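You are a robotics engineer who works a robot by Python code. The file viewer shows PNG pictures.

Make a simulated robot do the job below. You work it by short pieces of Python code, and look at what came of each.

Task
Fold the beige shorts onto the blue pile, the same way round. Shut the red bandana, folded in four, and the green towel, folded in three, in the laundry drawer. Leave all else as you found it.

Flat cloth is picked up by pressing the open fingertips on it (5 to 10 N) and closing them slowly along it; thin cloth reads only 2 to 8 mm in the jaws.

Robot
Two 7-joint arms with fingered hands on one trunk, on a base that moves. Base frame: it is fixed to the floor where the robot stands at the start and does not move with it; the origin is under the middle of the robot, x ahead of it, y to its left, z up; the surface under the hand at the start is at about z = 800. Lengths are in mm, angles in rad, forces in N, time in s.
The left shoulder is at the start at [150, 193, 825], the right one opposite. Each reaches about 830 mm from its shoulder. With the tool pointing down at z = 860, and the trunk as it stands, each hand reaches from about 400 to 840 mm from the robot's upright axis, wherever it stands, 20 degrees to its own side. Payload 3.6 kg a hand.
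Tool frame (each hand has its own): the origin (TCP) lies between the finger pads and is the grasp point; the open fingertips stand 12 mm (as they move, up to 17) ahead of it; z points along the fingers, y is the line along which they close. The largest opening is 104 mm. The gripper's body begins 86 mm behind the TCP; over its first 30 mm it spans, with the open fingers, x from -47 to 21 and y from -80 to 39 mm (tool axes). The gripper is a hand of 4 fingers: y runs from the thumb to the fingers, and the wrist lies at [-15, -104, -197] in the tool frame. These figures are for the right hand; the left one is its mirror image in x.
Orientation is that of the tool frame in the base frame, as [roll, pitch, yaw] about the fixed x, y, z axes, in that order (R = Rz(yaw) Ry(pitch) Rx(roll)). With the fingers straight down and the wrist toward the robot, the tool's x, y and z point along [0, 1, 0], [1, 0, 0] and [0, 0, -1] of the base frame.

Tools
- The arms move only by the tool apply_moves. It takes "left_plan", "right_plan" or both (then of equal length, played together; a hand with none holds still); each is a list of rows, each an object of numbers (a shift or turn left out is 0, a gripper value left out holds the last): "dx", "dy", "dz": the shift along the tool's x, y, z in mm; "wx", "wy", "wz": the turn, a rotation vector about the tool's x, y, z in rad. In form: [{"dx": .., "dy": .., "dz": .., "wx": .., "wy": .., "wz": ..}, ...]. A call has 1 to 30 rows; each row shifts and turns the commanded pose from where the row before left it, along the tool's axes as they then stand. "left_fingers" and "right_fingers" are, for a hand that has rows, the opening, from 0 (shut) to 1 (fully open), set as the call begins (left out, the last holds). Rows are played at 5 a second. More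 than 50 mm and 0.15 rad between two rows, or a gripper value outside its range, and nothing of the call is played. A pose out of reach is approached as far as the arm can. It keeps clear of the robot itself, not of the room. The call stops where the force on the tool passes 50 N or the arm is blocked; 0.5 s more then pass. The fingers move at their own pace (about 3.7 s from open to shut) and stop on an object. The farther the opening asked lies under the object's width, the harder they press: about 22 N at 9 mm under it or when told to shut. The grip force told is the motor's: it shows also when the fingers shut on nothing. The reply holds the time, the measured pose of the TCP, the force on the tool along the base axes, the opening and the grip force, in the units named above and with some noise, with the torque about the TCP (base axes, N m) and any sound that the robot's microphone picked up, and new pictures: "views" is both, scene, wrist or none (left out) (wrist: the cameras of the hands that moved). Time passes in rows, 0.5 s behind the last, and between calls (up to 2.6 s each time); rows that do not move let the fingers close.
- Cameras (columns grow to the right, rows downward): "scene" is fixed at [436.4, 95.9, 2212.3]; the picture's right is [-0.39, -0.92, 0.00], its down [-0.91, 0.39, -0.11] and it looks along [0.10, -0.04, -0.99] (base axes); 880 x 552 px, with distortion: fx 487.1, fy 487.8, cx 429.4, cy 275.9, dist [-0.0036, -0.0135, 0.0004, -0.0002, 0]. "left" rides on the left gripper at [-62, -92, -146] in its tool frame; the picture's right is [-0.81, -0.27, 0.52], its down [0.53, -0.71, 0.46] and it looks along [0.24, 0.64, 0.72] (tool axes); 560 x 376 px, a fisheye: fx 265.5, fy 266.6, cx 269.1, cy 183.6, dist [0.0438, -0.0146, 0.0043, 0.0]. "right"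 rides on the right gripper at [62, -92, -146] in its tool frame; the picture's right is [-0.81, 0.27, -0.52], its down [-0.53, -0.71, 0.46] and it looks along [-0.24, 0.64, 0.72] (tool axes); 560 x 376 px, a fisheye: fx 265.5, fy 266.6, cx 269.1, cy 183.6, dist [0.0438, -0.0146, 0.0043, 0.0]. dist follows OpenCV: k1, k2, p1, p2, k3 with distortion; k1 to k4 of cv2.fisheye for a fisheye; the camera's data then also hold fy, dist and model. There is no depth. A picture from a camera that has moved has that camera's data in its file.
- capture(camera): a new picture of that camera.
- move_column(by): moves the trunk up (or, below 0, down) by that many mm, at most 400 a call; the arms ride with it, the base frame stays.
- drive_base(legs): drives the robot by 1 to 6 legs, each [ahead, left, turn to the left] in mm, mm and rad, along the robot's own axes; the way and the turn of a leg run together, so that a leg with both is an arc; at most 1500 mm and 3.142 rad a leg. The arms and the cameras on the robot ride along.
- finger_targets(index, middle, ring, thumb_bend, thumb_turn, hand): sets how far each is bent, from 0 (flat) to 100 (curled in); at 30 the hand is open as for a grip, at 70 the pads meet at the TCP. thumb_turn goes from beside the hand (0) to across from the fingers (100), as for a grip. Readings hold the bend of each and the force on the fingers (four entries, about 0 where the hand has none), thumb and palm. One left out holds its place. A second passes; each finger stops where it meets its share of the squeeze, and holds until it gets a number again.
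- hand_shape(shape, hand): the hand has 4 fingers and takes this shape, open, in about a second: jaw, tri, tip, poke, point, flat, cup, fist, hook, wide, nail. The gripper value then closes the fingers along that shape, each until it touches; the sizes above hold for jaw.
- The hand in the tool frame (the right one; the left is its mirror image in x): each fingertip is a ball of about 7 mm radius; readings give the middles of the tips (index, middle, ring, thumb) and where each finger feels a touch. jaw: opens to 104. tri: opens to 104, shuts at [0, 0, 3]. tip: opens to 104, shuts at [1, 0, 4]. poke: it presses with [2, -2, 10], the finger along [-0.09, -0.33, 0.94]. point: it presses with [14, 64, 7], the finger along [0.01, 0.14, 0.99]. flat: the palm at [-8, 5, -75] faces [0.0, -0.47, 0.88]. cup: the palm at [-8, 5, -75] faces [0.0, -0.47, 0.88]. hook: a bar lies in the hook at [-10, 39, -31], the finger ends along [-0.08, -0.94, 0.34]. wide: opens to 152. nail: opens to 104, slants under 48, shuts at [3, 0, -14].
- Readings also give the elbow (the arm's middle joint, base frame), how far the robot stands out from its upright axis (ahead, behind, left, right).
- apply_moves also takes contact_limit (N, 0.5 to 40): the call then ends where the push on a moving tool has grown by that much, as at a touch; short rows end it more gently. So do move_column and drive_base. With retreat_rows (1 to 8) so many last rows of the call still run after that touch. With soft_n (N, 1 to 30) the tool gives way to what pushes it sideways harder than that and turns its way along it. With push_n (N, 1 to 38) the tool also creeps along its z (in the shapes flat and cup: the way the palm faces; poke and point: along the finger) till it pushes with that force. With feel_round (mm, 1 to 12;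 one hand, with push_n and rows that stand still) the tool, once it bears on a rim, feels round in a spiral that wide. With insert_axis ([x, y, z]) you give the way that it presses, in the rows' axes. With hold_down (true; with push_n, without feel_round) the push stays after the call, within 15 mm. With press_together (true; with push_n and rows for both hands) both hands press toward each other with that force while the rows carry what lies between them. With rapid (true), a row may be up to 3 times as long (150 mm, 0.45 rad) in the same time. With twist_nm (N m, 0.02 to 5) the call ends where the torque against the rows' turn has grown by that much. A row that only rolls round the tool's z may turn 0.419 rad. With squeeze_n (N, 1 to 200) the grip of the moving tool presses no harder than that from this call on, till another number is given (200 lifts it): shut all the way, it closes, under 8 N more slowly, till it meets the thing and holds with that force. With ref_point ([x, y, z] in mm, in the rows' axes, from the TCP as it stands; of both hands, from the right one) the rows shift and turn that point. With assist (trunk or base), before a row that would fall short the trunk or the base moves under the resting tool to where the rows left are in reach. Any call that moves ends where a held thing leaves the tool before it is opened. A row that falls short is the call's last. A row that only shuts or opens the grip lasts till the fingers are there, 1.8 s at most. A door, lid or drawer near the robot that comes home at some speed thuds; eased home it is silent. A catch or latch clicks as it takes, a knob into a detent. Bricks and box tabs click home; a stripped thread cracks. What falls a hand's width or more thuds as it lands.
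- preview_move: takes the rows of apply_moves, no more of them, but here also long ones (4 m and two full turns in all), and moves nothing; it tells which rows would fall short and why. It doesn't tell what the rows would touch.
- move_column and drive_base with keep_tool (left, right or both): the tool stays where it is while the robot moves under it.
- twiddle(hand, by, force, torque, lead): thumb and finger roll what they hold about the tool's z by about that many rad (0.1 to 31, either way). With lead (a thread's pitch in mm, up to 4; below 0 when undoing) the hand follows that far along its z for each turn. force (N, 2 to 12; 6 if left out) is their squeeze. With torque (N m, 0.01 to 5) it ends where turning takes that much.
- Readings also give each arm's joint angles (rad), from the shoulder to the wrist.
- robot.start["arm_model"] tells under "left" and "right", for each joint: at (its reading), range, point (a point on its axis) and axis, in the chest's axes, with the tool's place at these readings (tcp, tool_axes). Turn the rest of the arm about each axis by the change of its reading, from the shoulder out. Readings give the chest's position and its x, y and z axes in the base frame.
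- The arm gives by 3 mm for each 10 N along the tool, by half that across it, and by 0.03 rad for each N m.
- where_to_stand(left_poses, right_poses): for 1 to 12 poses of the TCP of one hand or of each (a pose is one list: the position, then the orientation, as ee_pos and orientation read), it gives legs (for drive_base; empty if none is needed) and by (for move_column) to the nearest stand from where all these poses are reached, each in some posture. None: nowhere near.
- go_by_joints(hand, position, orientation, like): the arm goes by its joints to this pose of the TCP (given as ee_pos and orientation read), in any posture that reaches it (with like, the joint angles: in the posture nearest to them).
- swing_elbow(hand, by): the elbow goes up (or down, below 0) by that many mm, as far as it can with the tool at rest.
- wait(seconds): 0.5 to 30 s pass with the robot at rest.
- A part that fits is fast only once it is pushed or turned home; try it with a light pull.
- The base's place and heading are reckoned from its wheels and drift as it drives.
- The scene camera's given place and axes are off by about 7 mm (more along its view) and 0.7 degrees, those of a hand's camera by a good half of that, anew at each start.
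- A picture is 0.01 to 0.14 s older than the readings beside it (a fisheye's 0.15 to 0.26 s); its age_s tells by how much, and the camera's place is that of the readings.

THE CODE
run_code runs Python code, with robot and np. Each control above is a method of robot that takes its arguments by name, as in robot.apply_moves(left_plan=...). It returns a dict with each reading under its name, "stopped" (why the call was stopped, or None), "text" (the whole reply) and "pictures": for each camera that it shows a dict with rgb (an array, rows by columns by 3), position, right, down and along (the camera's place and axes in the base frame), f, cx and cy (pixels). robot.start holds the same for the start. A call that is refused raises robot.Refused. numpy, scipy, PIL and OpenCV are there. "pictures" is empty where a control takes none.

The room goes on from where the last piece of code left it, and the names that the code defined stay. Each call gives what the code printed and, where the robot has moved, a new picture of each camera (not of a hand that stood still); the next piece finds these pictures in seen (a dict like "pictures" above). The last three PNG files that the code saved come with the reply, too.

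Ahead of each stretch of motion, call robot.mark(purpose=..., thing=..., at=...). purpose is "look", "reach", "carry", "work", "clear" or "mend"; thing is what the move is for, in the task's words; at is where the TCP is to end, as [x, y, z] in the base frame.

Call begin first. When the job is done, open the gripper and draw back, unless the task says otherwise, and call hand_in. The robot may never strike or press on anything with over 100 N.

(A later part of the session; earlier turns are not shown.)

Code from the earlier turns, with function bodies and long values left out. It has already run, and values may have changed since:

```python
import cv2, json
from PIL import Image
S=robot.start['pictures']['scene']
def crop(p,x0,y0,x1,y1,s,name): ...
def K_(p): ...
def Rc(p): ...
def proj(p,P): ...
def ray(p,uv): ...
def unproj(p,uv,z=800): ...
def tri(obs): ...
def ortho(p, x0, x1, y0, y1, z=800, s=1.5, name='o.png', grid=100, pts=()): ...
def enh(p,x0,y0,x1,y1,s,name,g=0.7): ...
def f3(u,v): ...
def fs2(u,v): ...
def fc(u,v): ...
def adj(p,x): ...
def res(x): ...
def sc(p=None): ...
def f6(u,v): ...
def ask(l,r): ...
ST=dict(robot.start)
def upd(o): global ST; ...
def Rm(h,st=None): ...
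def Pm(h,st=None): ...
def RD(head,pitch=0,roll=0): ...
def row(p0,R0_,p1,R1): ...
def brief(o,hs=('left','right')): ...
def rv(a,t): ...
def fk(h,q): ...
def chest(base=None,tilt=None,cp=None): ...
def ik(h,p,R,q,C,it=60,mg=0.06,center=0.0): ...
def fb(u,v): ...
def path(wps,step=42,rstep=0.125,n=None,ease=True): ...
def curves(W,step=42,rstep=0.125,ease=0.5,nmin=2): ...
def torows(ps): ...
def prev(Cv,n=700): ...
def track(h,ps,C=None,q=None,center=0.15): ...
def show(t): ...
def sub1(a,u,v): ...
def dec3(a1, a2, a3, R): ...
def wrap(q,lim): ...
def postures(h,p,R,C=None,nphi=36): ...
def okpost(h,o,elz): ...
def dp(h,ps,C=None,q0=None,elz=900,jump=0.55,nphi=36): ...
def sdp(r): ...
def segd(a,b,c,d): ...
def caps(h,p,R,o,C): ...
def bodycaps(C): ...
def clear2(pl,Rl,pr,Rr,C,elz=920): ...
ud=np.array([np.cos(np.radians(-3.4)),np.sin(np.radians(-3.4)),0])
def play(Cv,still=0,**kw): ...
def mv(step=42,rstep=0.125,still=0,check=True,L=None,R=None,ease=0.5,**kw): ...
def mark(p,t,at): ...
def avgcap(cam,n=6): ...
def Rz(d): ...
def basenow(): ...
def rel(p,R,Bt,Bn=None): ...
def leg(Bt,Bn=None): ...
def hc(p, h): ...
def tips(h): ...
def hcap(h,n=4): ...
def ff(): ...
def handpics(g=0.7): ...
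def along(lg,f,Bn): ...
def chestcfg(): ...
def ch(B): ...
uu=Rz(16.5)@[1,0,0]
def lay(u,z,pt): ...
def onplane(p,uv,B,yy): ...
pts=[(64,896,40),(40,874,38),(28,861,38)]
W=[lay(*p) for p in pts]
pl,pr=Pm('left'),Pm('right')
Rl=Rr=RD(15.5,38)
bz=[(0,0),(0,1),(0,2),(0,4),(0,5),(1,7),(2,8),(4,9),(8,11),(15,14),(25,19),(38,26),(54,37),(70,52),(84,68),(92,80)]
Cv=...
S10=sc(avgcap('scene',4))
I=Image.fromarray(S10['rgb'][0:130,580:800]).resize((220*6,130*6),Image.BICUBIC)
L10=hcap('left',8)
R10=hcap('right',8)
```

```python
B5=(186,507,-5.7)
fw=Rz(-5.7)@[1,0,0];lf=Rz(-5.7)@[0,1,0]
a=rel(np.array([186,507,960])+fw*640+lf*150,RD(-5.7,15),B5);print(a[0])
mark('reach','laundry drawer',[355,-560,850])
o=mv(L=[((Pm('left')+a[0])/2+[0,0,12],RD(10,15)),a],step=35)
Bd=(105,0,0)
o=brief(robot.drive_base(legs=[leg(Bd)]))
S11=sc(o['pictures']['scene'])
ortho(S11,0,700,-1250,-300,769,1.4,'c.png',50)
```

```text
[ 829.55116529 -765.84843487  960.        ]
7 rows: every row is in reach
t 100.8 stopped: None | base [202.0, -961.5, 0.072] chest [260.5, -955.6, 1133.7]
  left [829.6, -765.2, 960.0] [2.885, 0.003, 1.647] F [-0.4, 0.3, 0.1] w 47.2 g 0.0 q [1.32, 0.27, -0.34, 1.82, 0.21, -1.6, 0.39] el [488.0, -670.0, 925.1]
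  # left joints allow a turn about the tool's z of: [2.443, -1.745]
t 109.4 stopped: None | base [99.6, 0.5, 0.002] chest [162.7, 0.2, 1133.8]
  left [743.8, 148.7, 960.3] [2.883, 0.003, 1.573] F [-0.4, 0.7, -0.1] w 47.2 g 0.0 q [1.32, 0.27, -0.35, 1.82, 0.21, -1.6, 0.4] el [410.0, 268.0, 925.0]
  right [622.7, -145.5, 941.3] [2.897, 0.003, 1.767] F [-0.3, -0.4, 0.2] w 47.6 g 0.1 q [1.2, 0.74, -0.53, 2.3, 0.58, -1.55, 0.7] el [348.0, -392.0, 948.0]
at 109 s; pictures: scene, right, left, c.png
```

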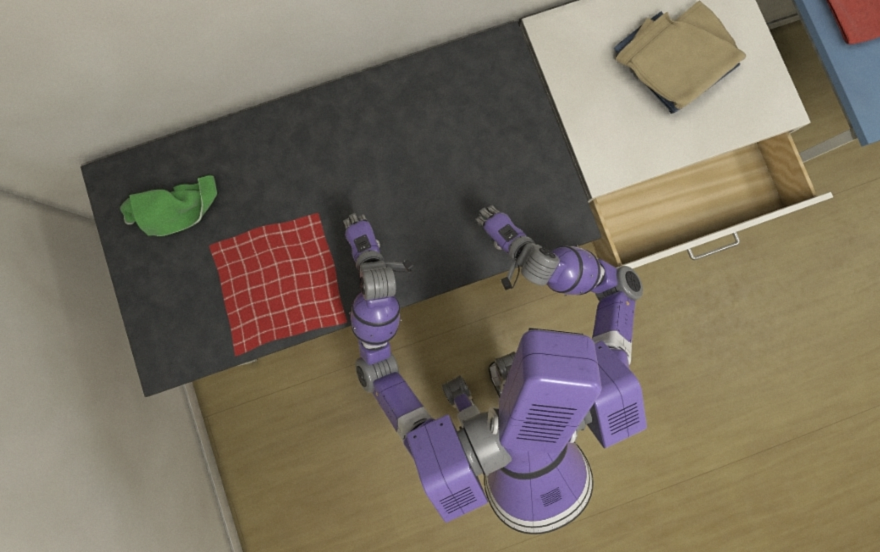

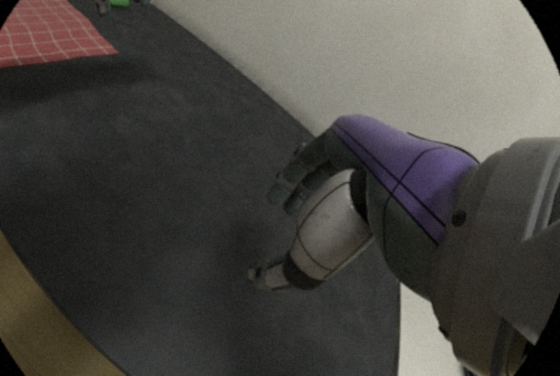

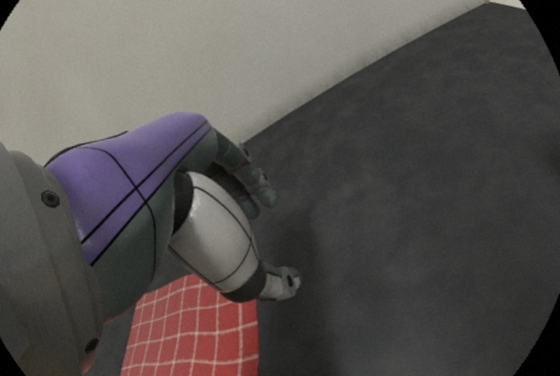

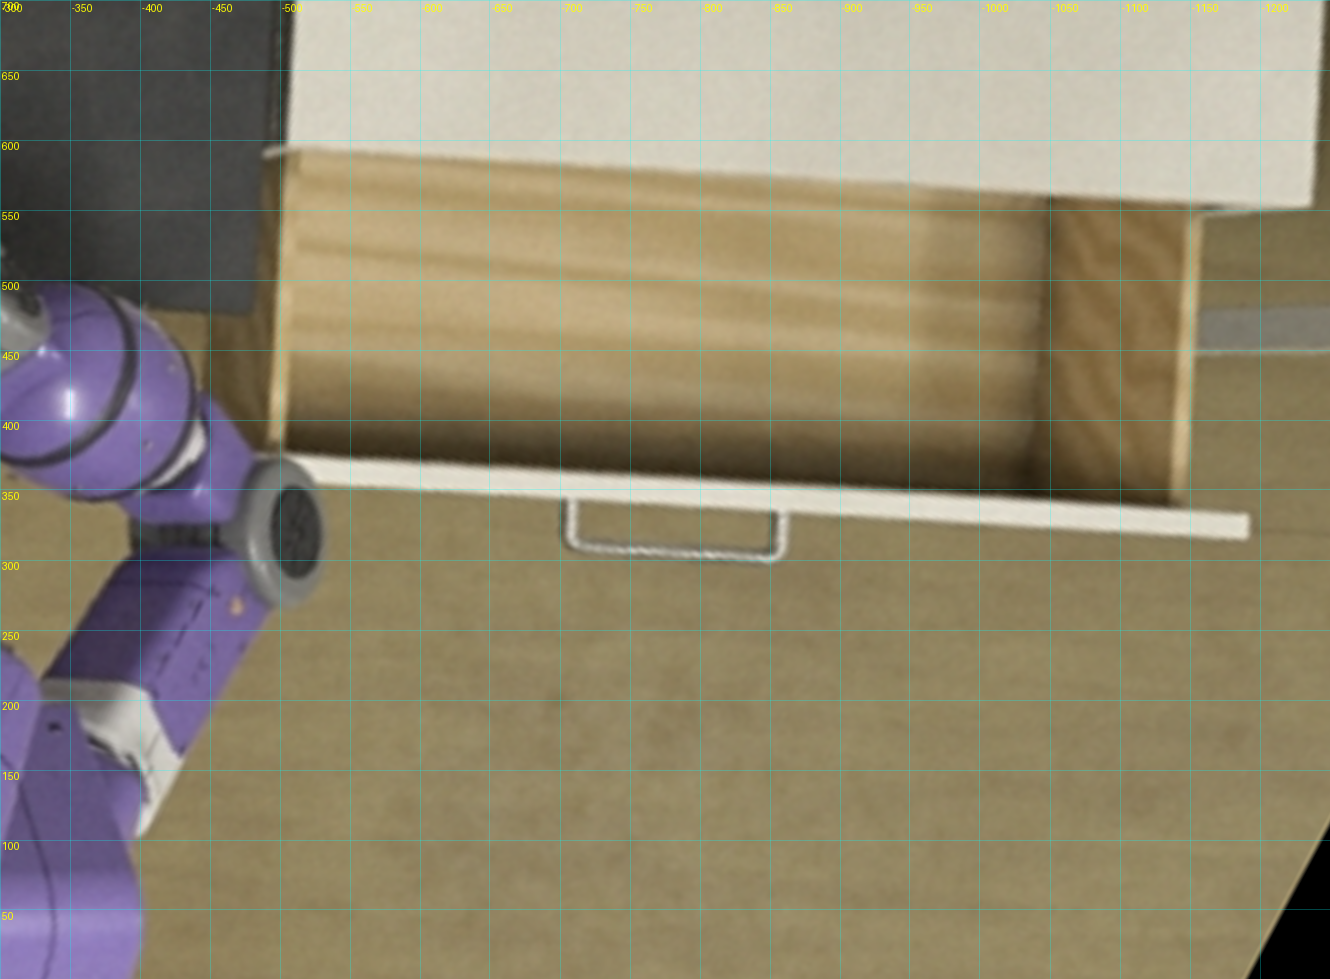

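```python
L11=hcap('left');R11=hcap('right')
print(unproj(L11,[(489,3)],800).round(),'scene: tFR 1192,-520');print(unproj(R11,[(118,53)],801).round(),'scene bFR 866,273')
print(unproj(R11,[(2,232),(125,375)],800).round())
for hd in(-10,-25,-40):
    R=RD(hd,0);c=np.array([362,-600,0.])
    W=[(np.array([530,-440,930]),RD(hd*.6,5)),(c+[0,0,850],R),(c+[0,0,755],R),(c+[0,0,755]-ud*240,R)]
    Cv=curves({'right':W});print(hd,sdp(dp('right',Cv['right'],q0=np.array(ST['right_joint angles']),elz=800)));prev(Cv)
```

```text
[[1193. -538.  800.]] scene: tFR 1192,-520
[[896. 261. 801.]] scene bFR 866,273
[[ 529.   40.  800.]
 [ 514. -133.  800.]]
-10 mg 0.21 dmax 456 q0 [1.05, 0.45, -0.28, 2.3, 0.43, -1.71, 0.4] el [343.0, -321.0, 889.0] q1 [-0.37, 0.26, 1.46, 1.62, 1.51, -1.37, -1.11] el [-50.0, -301.0, 941.0]
23 rows: every row is in reach
-25 mg 0.20 dmax 432 q0 [1.05, 0.45, -0.28, 2.3, 0.43, -1.71, 0.4] el [343.0, -321.0, 889.0] q1 [-0.1, 0.17, 1.65, 1.74, 1.2, -1.5, -0.91] el [-3.0, -275.0, 883.0]
23 rows: every row is in reach
-40 mg 0.20 dmax 406 q0 [1.05, 0.45, -0.28, 2.3, 0.43, -1.71, 0.4] el [343.0, -321.0, 889.0] q1 [-0.08, 0.1, 1.63, 1.86, 1.06, -1.4, -0.65] el [-2.0, -253.0, 876.0]
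23 rows: every row is in reach
at 109 s; pictures: scene
```

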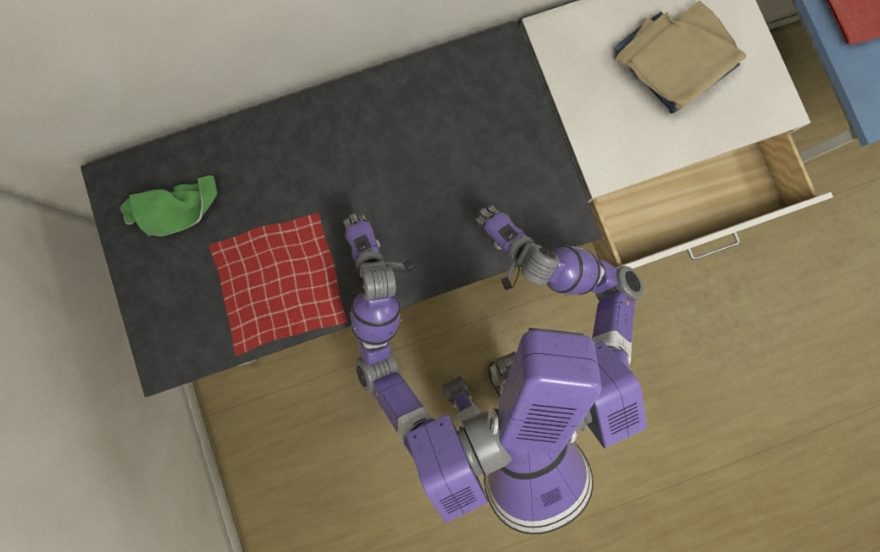

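```python
Rh=RD(-15,0);c=np.array([358,-610,0.])
mark('reach','laundry drawer',c+[0,0,755])
o=mv(R=[(np.array([530,-450,925]),RD(-6,5)),(c+[0,0,850],Rh),(c+[0,0,805],Rh)])
R12=hcap('right')
ortho(R12,200,600,-850,-350,769,2,'c.png',50,tips('right'))
```

```text
16 rows: every row is in reach
t 113.0 stopped: None | base [99.7, 0.3, 0.002] chest [163.2, -0.4, 1133.9]
  right [357.8, -610.9, 805.0] [-3.138, -0.002, 1.312] F [0.0, 0.0, 0.2] w 47.6 g 0.0 q [-0.04, 0.64, 1.16, 1.75, 1.13, -1.34, -0.44] el [60.0, -400.0, 922.0]
  # right joints allow a turn about the tool's z of: [1.745, -2.793]
at 113 s; pictures: scene, right, c.png
```

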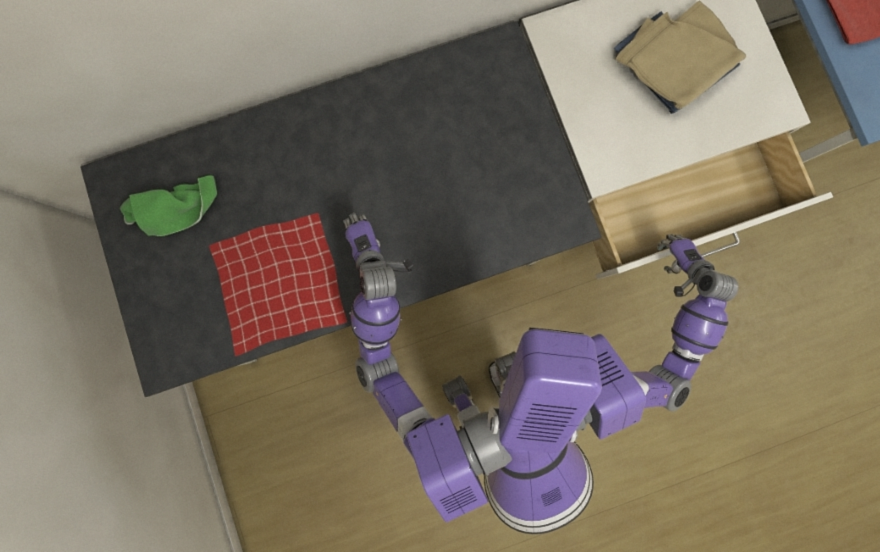

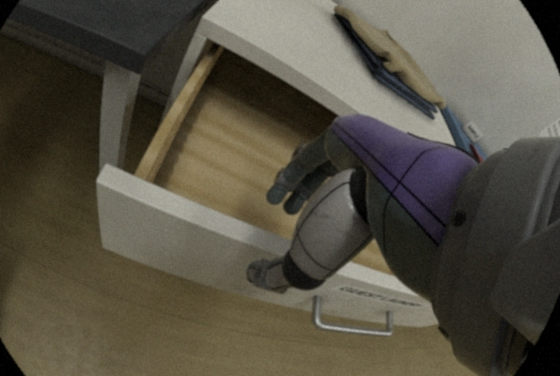

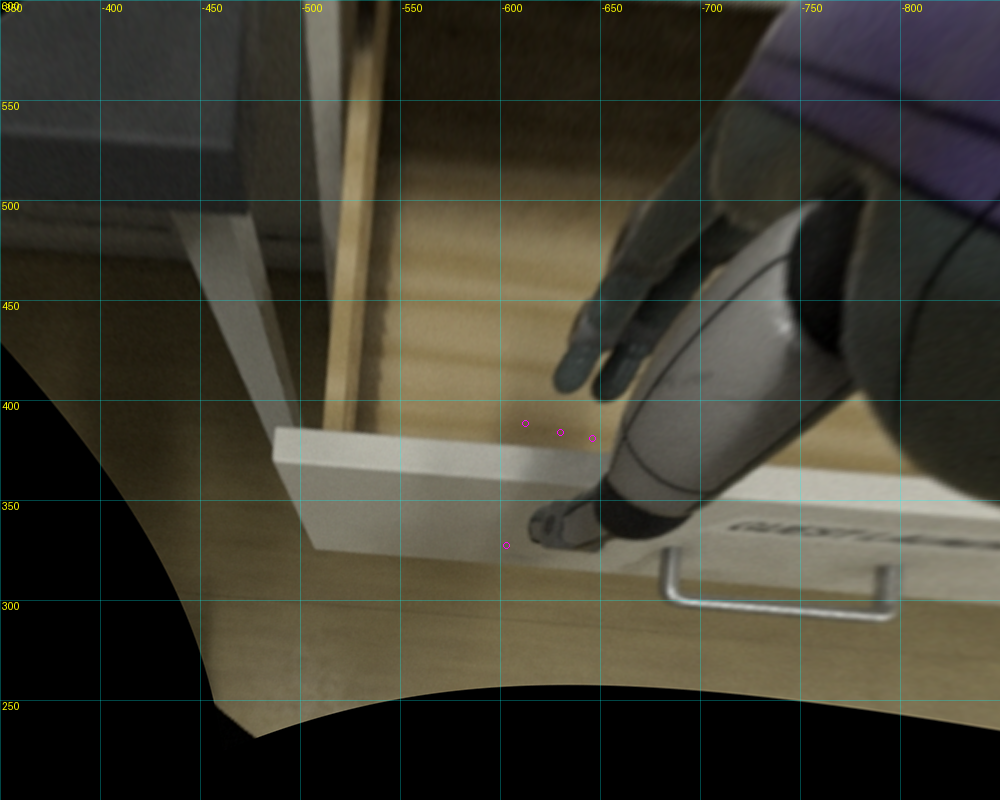

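```python
enh(R12,310,260,450,345,8,'a.png',0.7)
ud2=Rz(-5)@[1,0,0];p=np.array([370,-611,756.])
o=mv(R=[(np.array([369,-611,790.]),Rh),(p,Rh)],step=16)
mark('work','laundry drawer',p-ud2*232)
ds=np.cumsum([0,7,7,7,11,17,23,25,25,25,25,22,17,13,8])
Cv={'right':[(p-ud2*s,Rh) for s in ds]};prev(Cv);o=play(Cv)
ortho(sc(),0,700,-1250,-300,769,1.2,'c.png',50)
```

```text
5 rows: every row is in reach
t 114.4 stopped: None | base [99.7, 0.3, 0.002] chest [163.3, -0.4, 1133.8]
  right [371.2, -610.3, 755.5] [3.136, -0.002, 1.304] F [0.1, -0.1, -0.1] w 47.6 g 0.1 q [0.01, 0.6, 1.04, 1.66, 1.08, -1.22, -0.49] el [69.0, -390.0, 907.0]
  # right joints allow a turn about the tool's z of: [4.189, -2.618]
14 rows: every row is in reach
t 117.6 stopped: None | base [99.7, 0.3, 0.002] chest [163.6, -0.5, 1133.1]
  right [140.2, -589.7, 755.2] [3.136, 0.0, 1.305] F [1.8, -1.2, 0.3] w 47.6 g 0.0 q [-0.33, 0.25, 1.46, 1.68, 1.44, -1.33, -0.98] el [-43.0, -299.0, 931.0]
  # right joints allow a turn about the tool's z of: [5.061, -2.443]
at 118 s; pictures: scene, right, a.png, c.png
```

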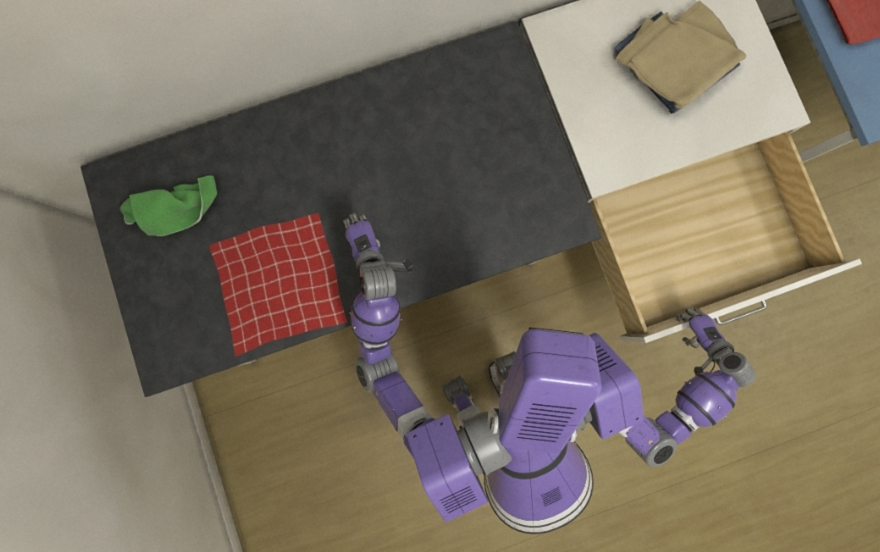

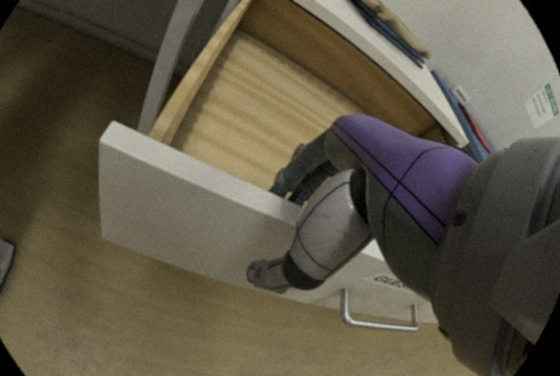

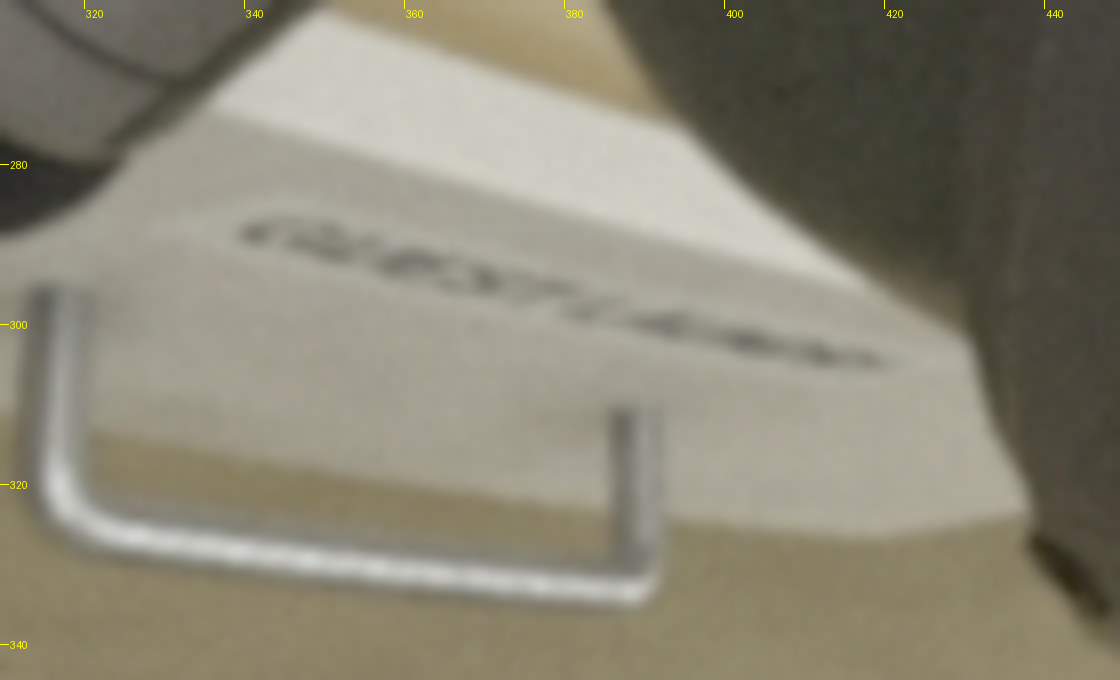

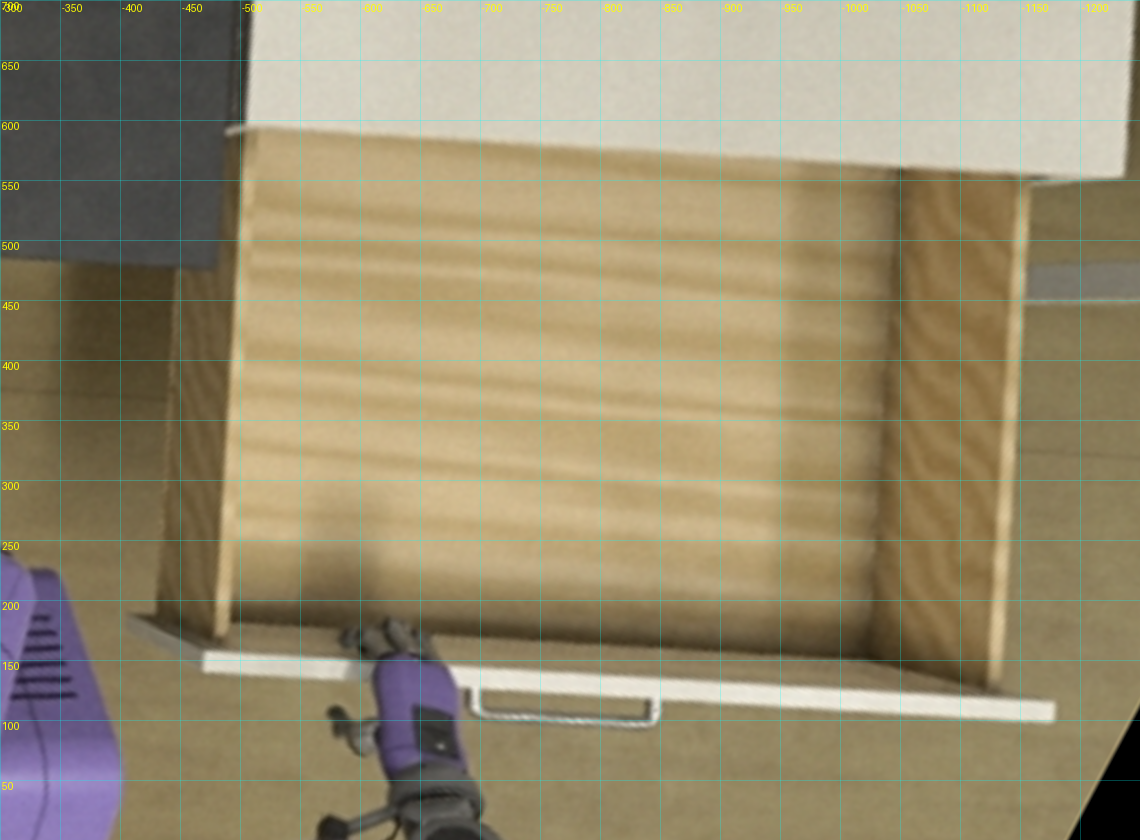

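```python
OD=dict(th=-2.0,c=np.array([500,-550,0.]),t=np.zeros(3))
def s2o(p):
    p=np.array(list(p)+[0]*(3-len(p)),float);return Rz(OD['th'])@(p-OD['c'])+OD['c']+OD['t']
def B2o(B): q=s2o(B[:2]);return (q[0],q[1],B[2]+OD['th'])
B5o=B2o((186,507,-5.7));fw=Rz(B5o[2])@[1,0,0];lf=Rz(B5o[2])@[0,1,0];O=np.array([B5o[0],B5o[1],0])
a=rel(O+fw*665+lf*145+[0,0,900],RD(B5o[2],5),B5o);b=rel(O+fw*665-lf*145+[0,0,900],RD(B5o[2],5),B5o)
p=Pm('right');l0=Pm('left')
mark('reach','red bandana',O+fw*685-lf*145+[0,0,812])
WR=[(p+[10,0,12],Rh),(p+[25,0,70],Rh),(np.array([400,-560,900]),RD(-12,8)),(np.array([640,-330,915]),RD(-4,8)),b]
WL=[(l0,Rm('left'))]*3+[((l0+a[0])/2,RD(0,10)),a]
o=mv(L=WL,R=WR,left_fingers=0.36,right_fingers=0.36)
if min(ST['left_elbow'][2],ST['right_elbow'][2])>890: o=brief(robot.drive_base(legs=[leg(B5o)]))
```

```text
23 rows: every row is in reach
t 122.7 stopped: None | base [99.7, 0.3, 0.002] chest [163.2, -0.5, 1134.0]
  left [764.3, 146.5, 900.3] [3.053, 0.002, 1.571] F [0.0, 0.2, 0.3] w 36.8 g 0.0 q [1.35, 0.23, -0.36, 1.57, 0.24, -1.55, 0.36] el [418.0, 255.0, 930.0]
  right [764.3, -142.3, 897.5] [3.06, 0.005, 1.57] F [-0.2, -0.4, 0.1] w 37.4 g 0.1 q [-0.76, 2.54, 1.05, 1.57, 1.05, -0.85, 1.28] el [448.0, -347.0, 1180.0]
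  # left joints allow a turn about the tool's z of: [1.571, -1.745]
  # right joints allow a turn about the tool's z of: [0.349, -0.524]
t 127.7 stopped: None | base [225.6, 512.9, -0.134] chest [284.0, 507.6, 1133.3]
  left [899.6, 570.4, 900.3] [3.051, 0.003, 1.433] F [0.3, 0.5, 0.4] w 36.8 g 0.0 q [1.35, 0.23, -0.36, 1.58, 0.24, -1.55, 0.36] el [572.0, 725.0, 929.0]
  right [859.8, 284.0, 897.7] [3.056, 0.005, 1.432] F [-0.3, -0.5, 0.3] w 37.4 g 0.1 q [-0.76, 2.54, 1.05, 1.57, 1.05, -0.85, 1.28] el [518.0, 124.0, 1180.0]
at 128 s; pictures: scene, right, left
```

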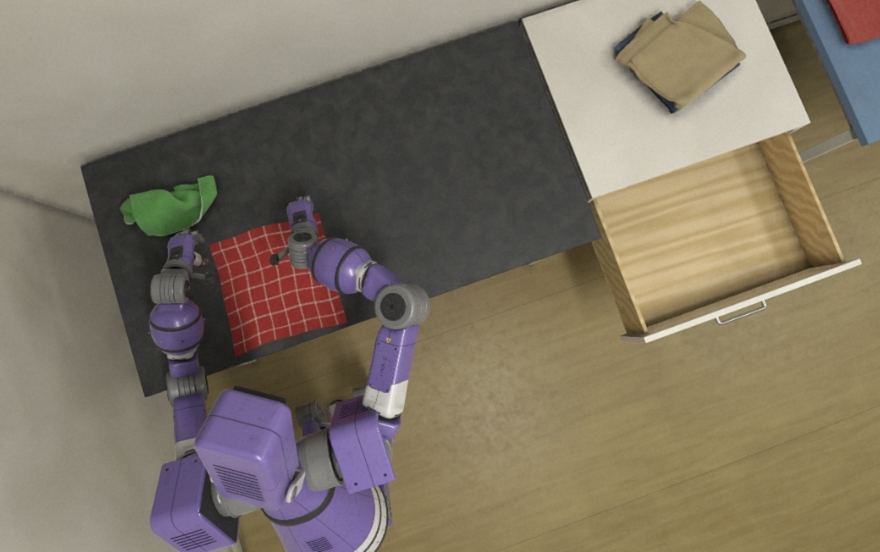

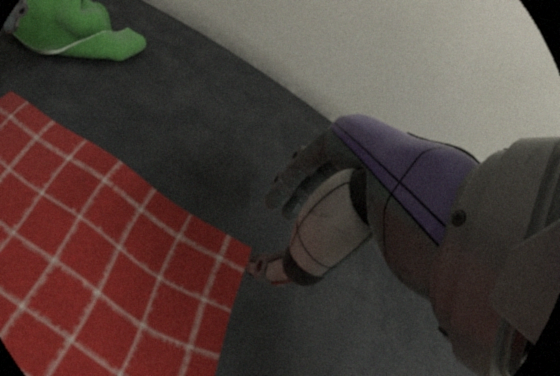

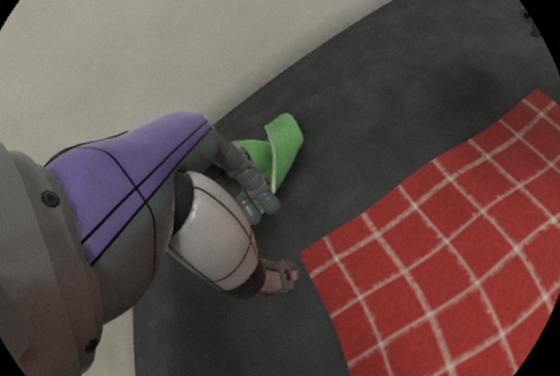

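```python
L13=hcap('left',6);R13=hcap('right',6)
T=np.r_[tips('left'),tips('right')]
ortho(L13,620,1220,150,800,801,1.8,'a.png',50,T);ortho(R13,620,1220,150,800,801,1.8,'b.png',50,T)
enh(R13,0,0,170,100,8,'c.png',0.7)
```

```text
at 128 s; pictures: a.png, b.png, c.png
```

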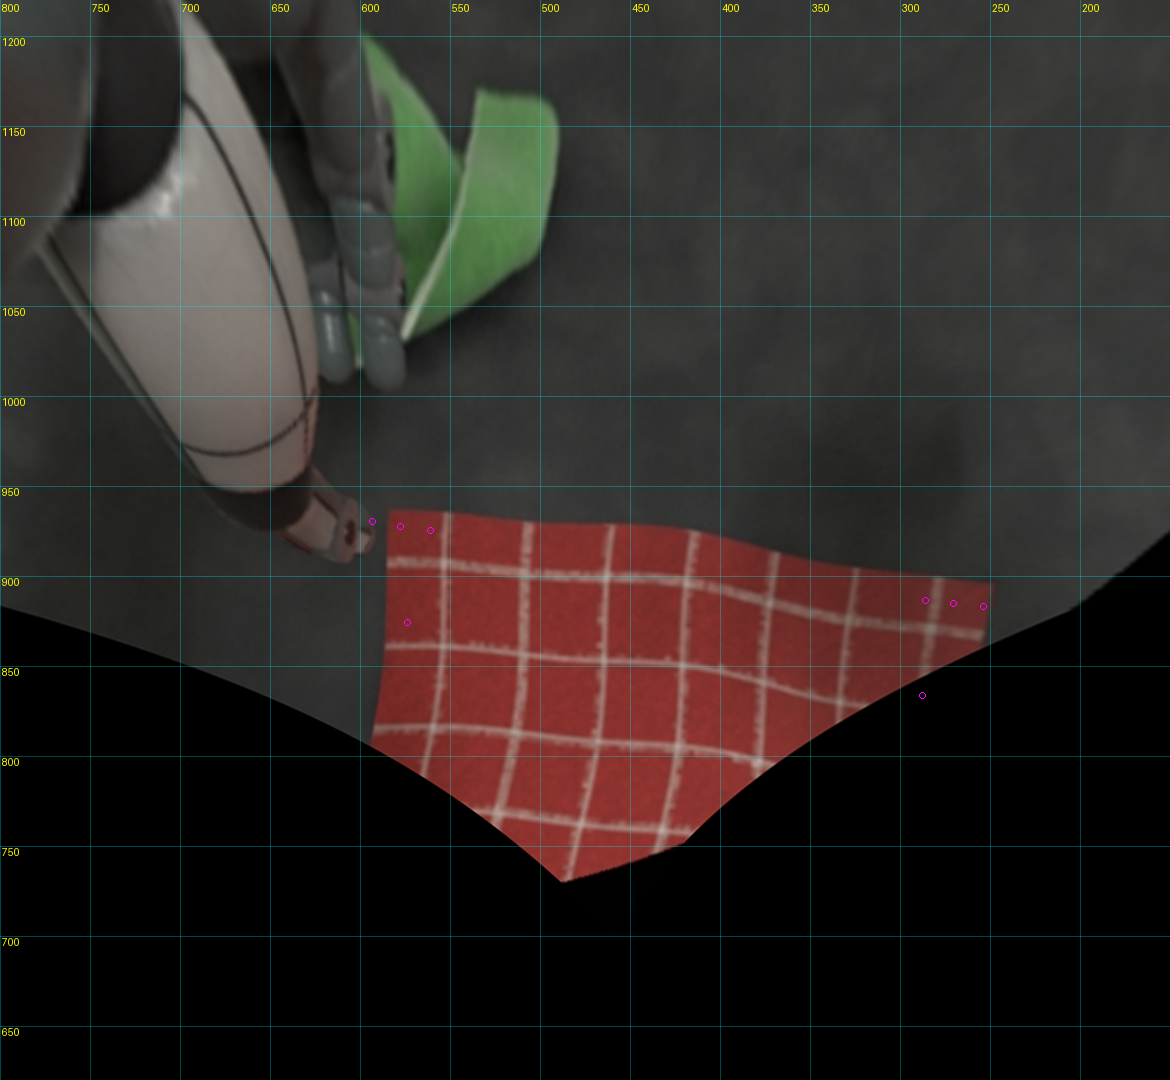

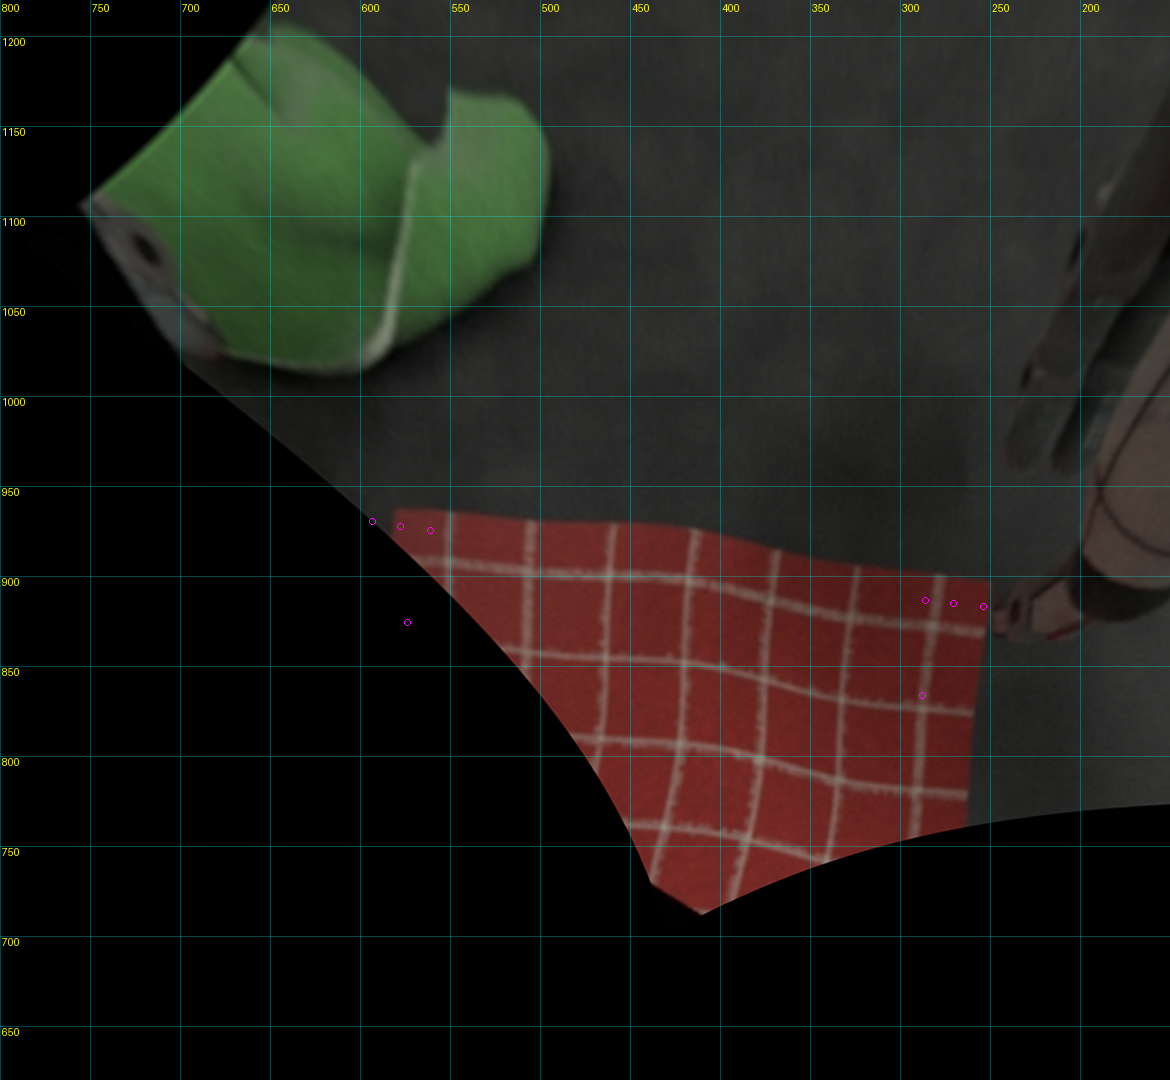

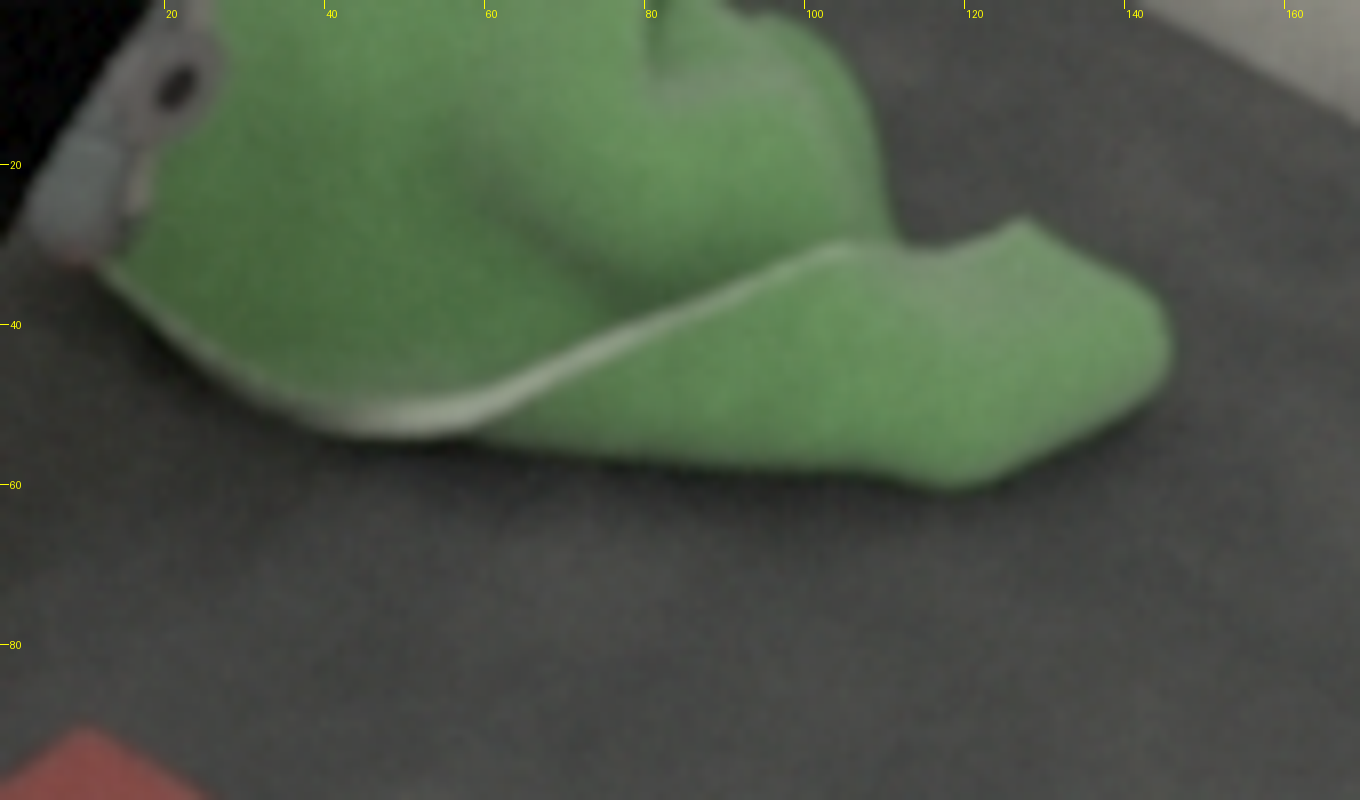

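```python
def fitOD(pairs):
    A=np.array([p[0] for p in pairs],float);B=np.array([p[1] for p in pairs],float);ca,cb=A.mean(0),B.mean(0);a=A-ca;b=B-cb
    th=np.degrees(np.arctan2((a[:,0]*b[:,1]-a[:,1]*b[:,0]).sum(),(a*b).sum()))
    OD.update(th=th,c=np.r_[ca,0],t=np.r_[cb-ca,0]);print('OD',round(th,2),ca.round(),(cb-ca).round(),[ (s2o(p[0])[:2]-p[1]).round().tolist() for p in pairs])
S0=sc(S)
def grid_pts(p,x0,x1,y0,y1):
    return None
# register by ECC on the bandana
def reg(ph,ps,x0,x1,y0,y1,z=801,init=None):
    A=ortho(ph,x0,x1,y0,y1,z,1,None).astype(np.float32);pad=80
    B=ortho(ps,x0-pad,x1+pad,y0-pad,y1+pad,z,1,None).astype(np.float32)
    fa=cv2.GaussianBlur(A.mean(2),(0,0),3);fb_=cv2.GaussianBlur(B.mean(2),(0,0),1.5)
    def o2s(q): return Rz(-OD['th'])@(np.r_[q,0]-OD['c']-OD['t'])+OD['c']
    pix=lambda q,X1,Y1:np.array([Y1-q[1]-.5,X1-q[0]-.5]);inv=lambda u,X1,Y1:np.array([X1-u[1]-.5,Y1-u[0]-.5])
    Q=[np.array(q,float) for q in((x0,y0),(x1,y0),(x1,y1))]
    M=cv2.getAffineTransform(np.float32([pix(q,x1,y1) for q in Q]),np.float32([pix(o2s(q),x1+pad,y1+pad) for q in Q])).astype(np.float32)
    cc,M=cv2.findTransformECC(fa,fb_,M,cv2.MOTION_EUCLIDEAN,(3,200,1e-6),None,1)
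    print('ecc',round(cc,3));fitOD([(inv(M@np.r_[pix(q,x1,y1),1],x1+pad,y1+pad),q) for q in Q])
fitOD([((899,602),(937,583)),((866,273),(897,249))])
reg(R13,S0,810,960,262,500)
for k,uv in dict(FL=(209.5,245),FR=(318.5,213),NR=(347,321.5),NL=(235.5,356.5)).items():print(k,unproj(S0,uv,801)[0].round(),s2o(unproj(S0,uv,801)[0]).round())
hb=-7;fw=Rz(hb)@[1,0,0];lf=Rz(hb)@[0,1,0]
gl=np.array([922,562,818.]);gr=np.array([887,273,818.])
W=lambda g:[(g+[0,0,25],RD(hb)),(g,RD(hb)),(g-fw*15+[0,0,45],RD(hb,3)),(g-fw*75+[0,0,105],RD(hb,10)),(g-fw*160+[0,0,60],RD(hb,25)),(g-fw*170+[0,0,15],RD(hb,35))]
prev(curves({'left':W(gl),'right':W(gr)}))
```

```text
OD -1.1 [882. 438.] [ 34. -22.] [[-0.0, -3.0], [0.0, 3.0]]
ecc 0.799
OD -1.56 [877. 364.] [ 33. -23.] [[-0.0, -0.0], [0.0, -0.0], [0.0, 0.0]]
FL [897. 601. 801.] [936. 578. 801.]
FR [862. 271. 801.] [892. 249. 801.]
NR [534. 312. 801.] [566. 298. 801.]
NL [565. 643. 801.] [606. 629. 801.]
11 rows: right hand would fall short: row 3 (row 3: joint 1, 2 at its end (1 is at the shoulder); short by 25.0 mm and 0.0 rad; another posture of the arm reaches the last pose; with assist the robot looks for a place from which the rows are in reach)
at 128 s; pictures: scene
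```

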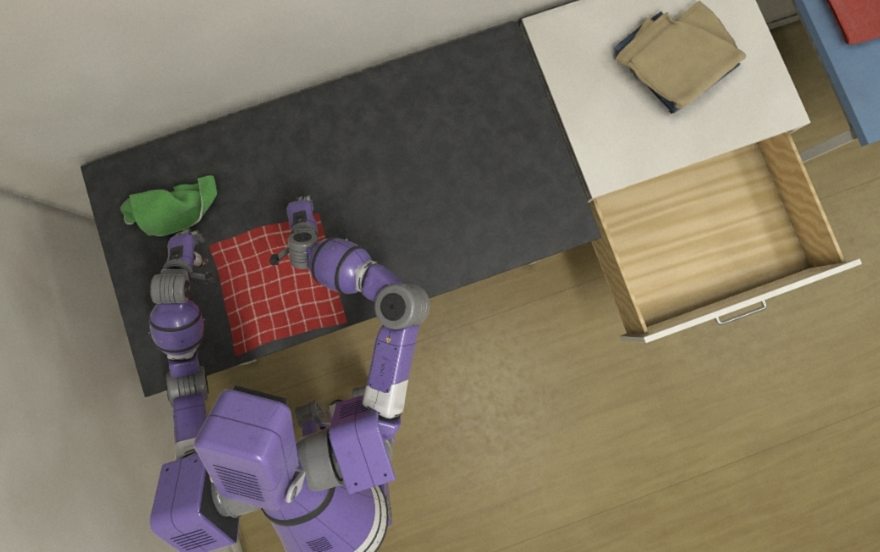

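```python
Bn=basenow();O=np.array([Bn[0],Bn[1],0]);Wd=lambda r:O+Rz(Bn[2])@np.array(r,float)
good=[]
for x1 in(500,420,340):
  for y1 in(-330,-420,-500):
    for z1 in(860,900):
      for hd in(-7,25):
        Wp=[(Wd([(x1+665)/2,(y1-143)/2-30,900]),RD((hd-7)/2,3)),(Wd([x1,y1,z1]),RD(hd,0)),(Wd([(x1+690)/2,(y1-150)/2+20,860]),RD((hd-7)/2)),(gr+[0,0,30],RD(hb)),(gr,RD(hb))]
        Cv=curves({'right':Wp});t=robot.preview_move(right_plan=torows(Cv['right'])[:30])['text']
        ok='every row is in reach' in t
        if ok:good.append((x1,y1,z1,hd,len(Cv['right'])))
print(good)
qB=np.array(ST['right_joint angles']);tg=gr+[0,0,75]
cand=[o_ for o_ in postures('right',tg,RD(hb)) if o_['q'][1]<1.57 and o_['mg']>.25]
c_,M_=chest()
for o_ in cand[::2]:
    Q=np.linspace(qB,o_['q'],21);X=np.array([M_@fk('right',q)[0]+c_ for q in Q]);E=np.array([M_@fk('right',q)[2][3]+c_ for q in Q]);Wr=np.array([M_@fk('right',q)[2][5]+c_ for q in Q])
    print(o_['q'].round(2),'dev',np.linalg.norm(X-np.linspace(X[0],X[-1],21),axis=1).max().round(),'zmin',X[:,2].min().round(),E[:,2].min().round(),Wr[:,2].min().round(),X[10].round())
```

```text
[]
[ 2.4   0.49 -2.18  1.32  1.37 -0.75  1.01] dev 529.0 zmin 745.0 1030.0 941.0 [ 619. -130.  815.]
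[ 2.29  0.54 -1.98  1.32  1.26 -0.86  0.97] dev 535.0 zmin 756.0 1030.0 956.0 [ 613. -151.  838.]
[ 2.18  0.57 -1.78  1.32  1.16 -0.96  0.92] dev 540.0 zmin 766.0 1026.0 969.0 [ 609. -168.  859.]
[ 2.05  0.58 -1.57  1.32  1.05 -1.06  0.87] dev 546.0 zmin 774.0 1019.0 979.0 [ 605. -181.  877.]
[ 1.93  0.57 -1.37  1.32  0.95 -1.15  0.8 ] dev 552.0 zmin 777.0 1007.0 984.0 [ 603. -191.  891.]
[ 1.82  0.54 -1.16  1.32  0.84 -1.24  0.72] dev 558.0 zmin 779.0 993.0 987.0 [ 599. -200.  901.]
[ 1.71  0.49 -0.97  1.32  0.73 -1.32  0.64] dev 564.0 zmin 778.0 977.0 986.0 [ 595. -208.  908.]
[ 1.62  0.43 -0.79  1.32  0.61 -1.39  0.55] dev 573.0 zmin 775.0 960.0 984.0 [ 589. -216.  913.]
[ 1.55  0.35 -0.62  1.32  0.49 -1.45  0.46] dev 583.0 zmin 770.0 942.0 980.0 [ 582. -224.  916.]
[ 1.46  0.16 -0.32  1.32  0.24 -1.53  0.25] dev 609.0 zmin 758.0 911.0 967.0 [ 562. -244.  920.]
[ 1.42 -0.04 -0.03  1.32 -0.02 -1.55  0.03] dev 642.0 zmin 745.0 887.0 953.0 [ 537. -267.  926.]
at 128 s; pictures: scene
```

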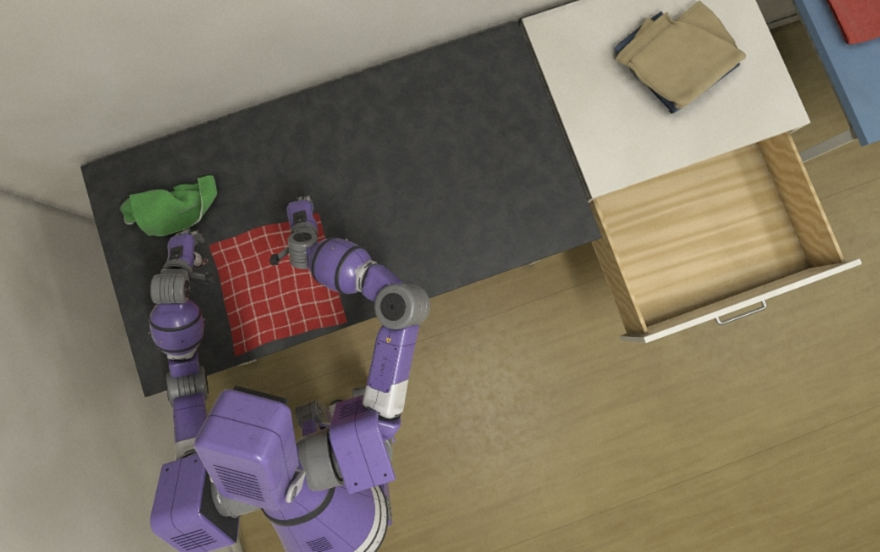

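```python
for sh in(35,50,65):
    s=-fw*sh;bk=fw*150
    W=lambda g:[(g+s+[0,0,25],RD(hb)),(g+s-[0,0,8],RD(hb)),(g+s-fw*15+[0,0,45],RD(hb,3)),(g+s-fw*75+[0,0,105],RD(hb,10)),(g+s+bk-fw*280+[0,0,50],RD(hb,25)),(g+s+bk-fw*310+[0,0,10],RD(hb,35))]
    prev(curves({'left':W(gl),'right':W(gr)},step=25))
```

```text
16 rows: every row is in reach
16 rows: every row is in reach
17 rows: every row is in reach
at 128 s; pictures: scene
```

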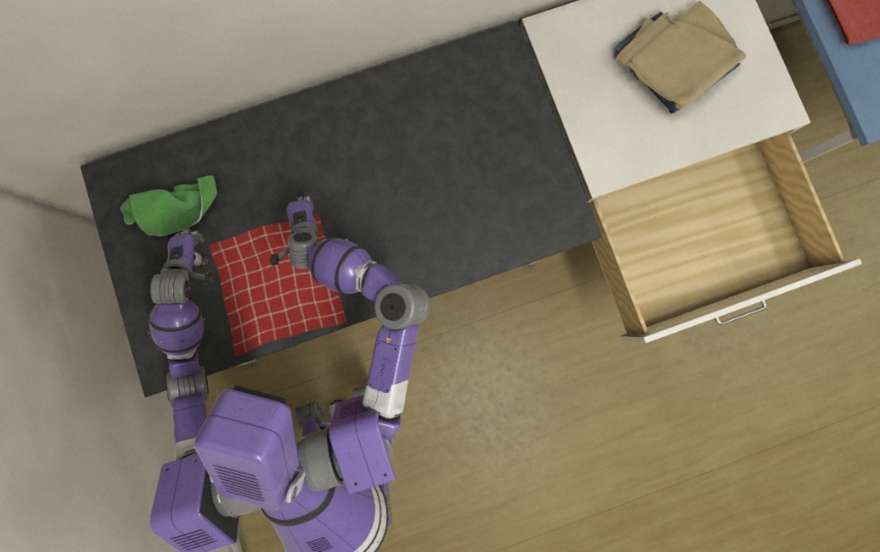

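```python
mark('reach','red bandana',gr)
o=brief(robot.drive_base(legs=[[45,-5,0]]))
L14=hc(o['pictures']['left'],'left') if 'left' in o['pictures'] else hcap('left');R14=hcap('right');L14=hcap('left')
reg(R14,S0,850,960,262,500)
FL=s2o((897,601));FR=s2o((862,271));print(FL,FR)
T=np.r_[tips('left'),tips('right')]
ortho(L14,780,1050,200,680,801,2.4,'a.png',50,T);ortho(R14,780,1050,200,680,801,2.4,'b.png',50,T)
```

```text
t 128.9 stopped: None | base [271.7, 506.5, -0.137] chest [329.5, 496.3, 1133.2]
  left [944.7, 559.3, 899.2] [3.052, 0.002, 1.433] F [0.2, 0.6, 0.5] w 36.8 g 0.1 q [1.35, 0.23, -0.36, 1.58, 0.24, -1.55, 0.36] el [616.0, 715.0, 929.0]
  right [905.0, 272.9, 896.7] [3.058, 0.003, 1.433] F [0.1, 0.0, 0.4] w 37.4 g 0.0 q [-0.76, 2.54, 1.05, 1.57, 1.05, -0.85, 1.28] el [562.0, 114.0, 1180.0]
ecc 0.755
OD -1.9 [889. 366.] [ 34. -25.] [[-0.0, -0.0], [0.0, -0.0], [0.0, 0.0]]
[938.78032393 575.53719779   0.        ] [892.86456421 246.87819059   0.        ]
at 129 s; pictures: scene, right, left, a.png, b.png
```

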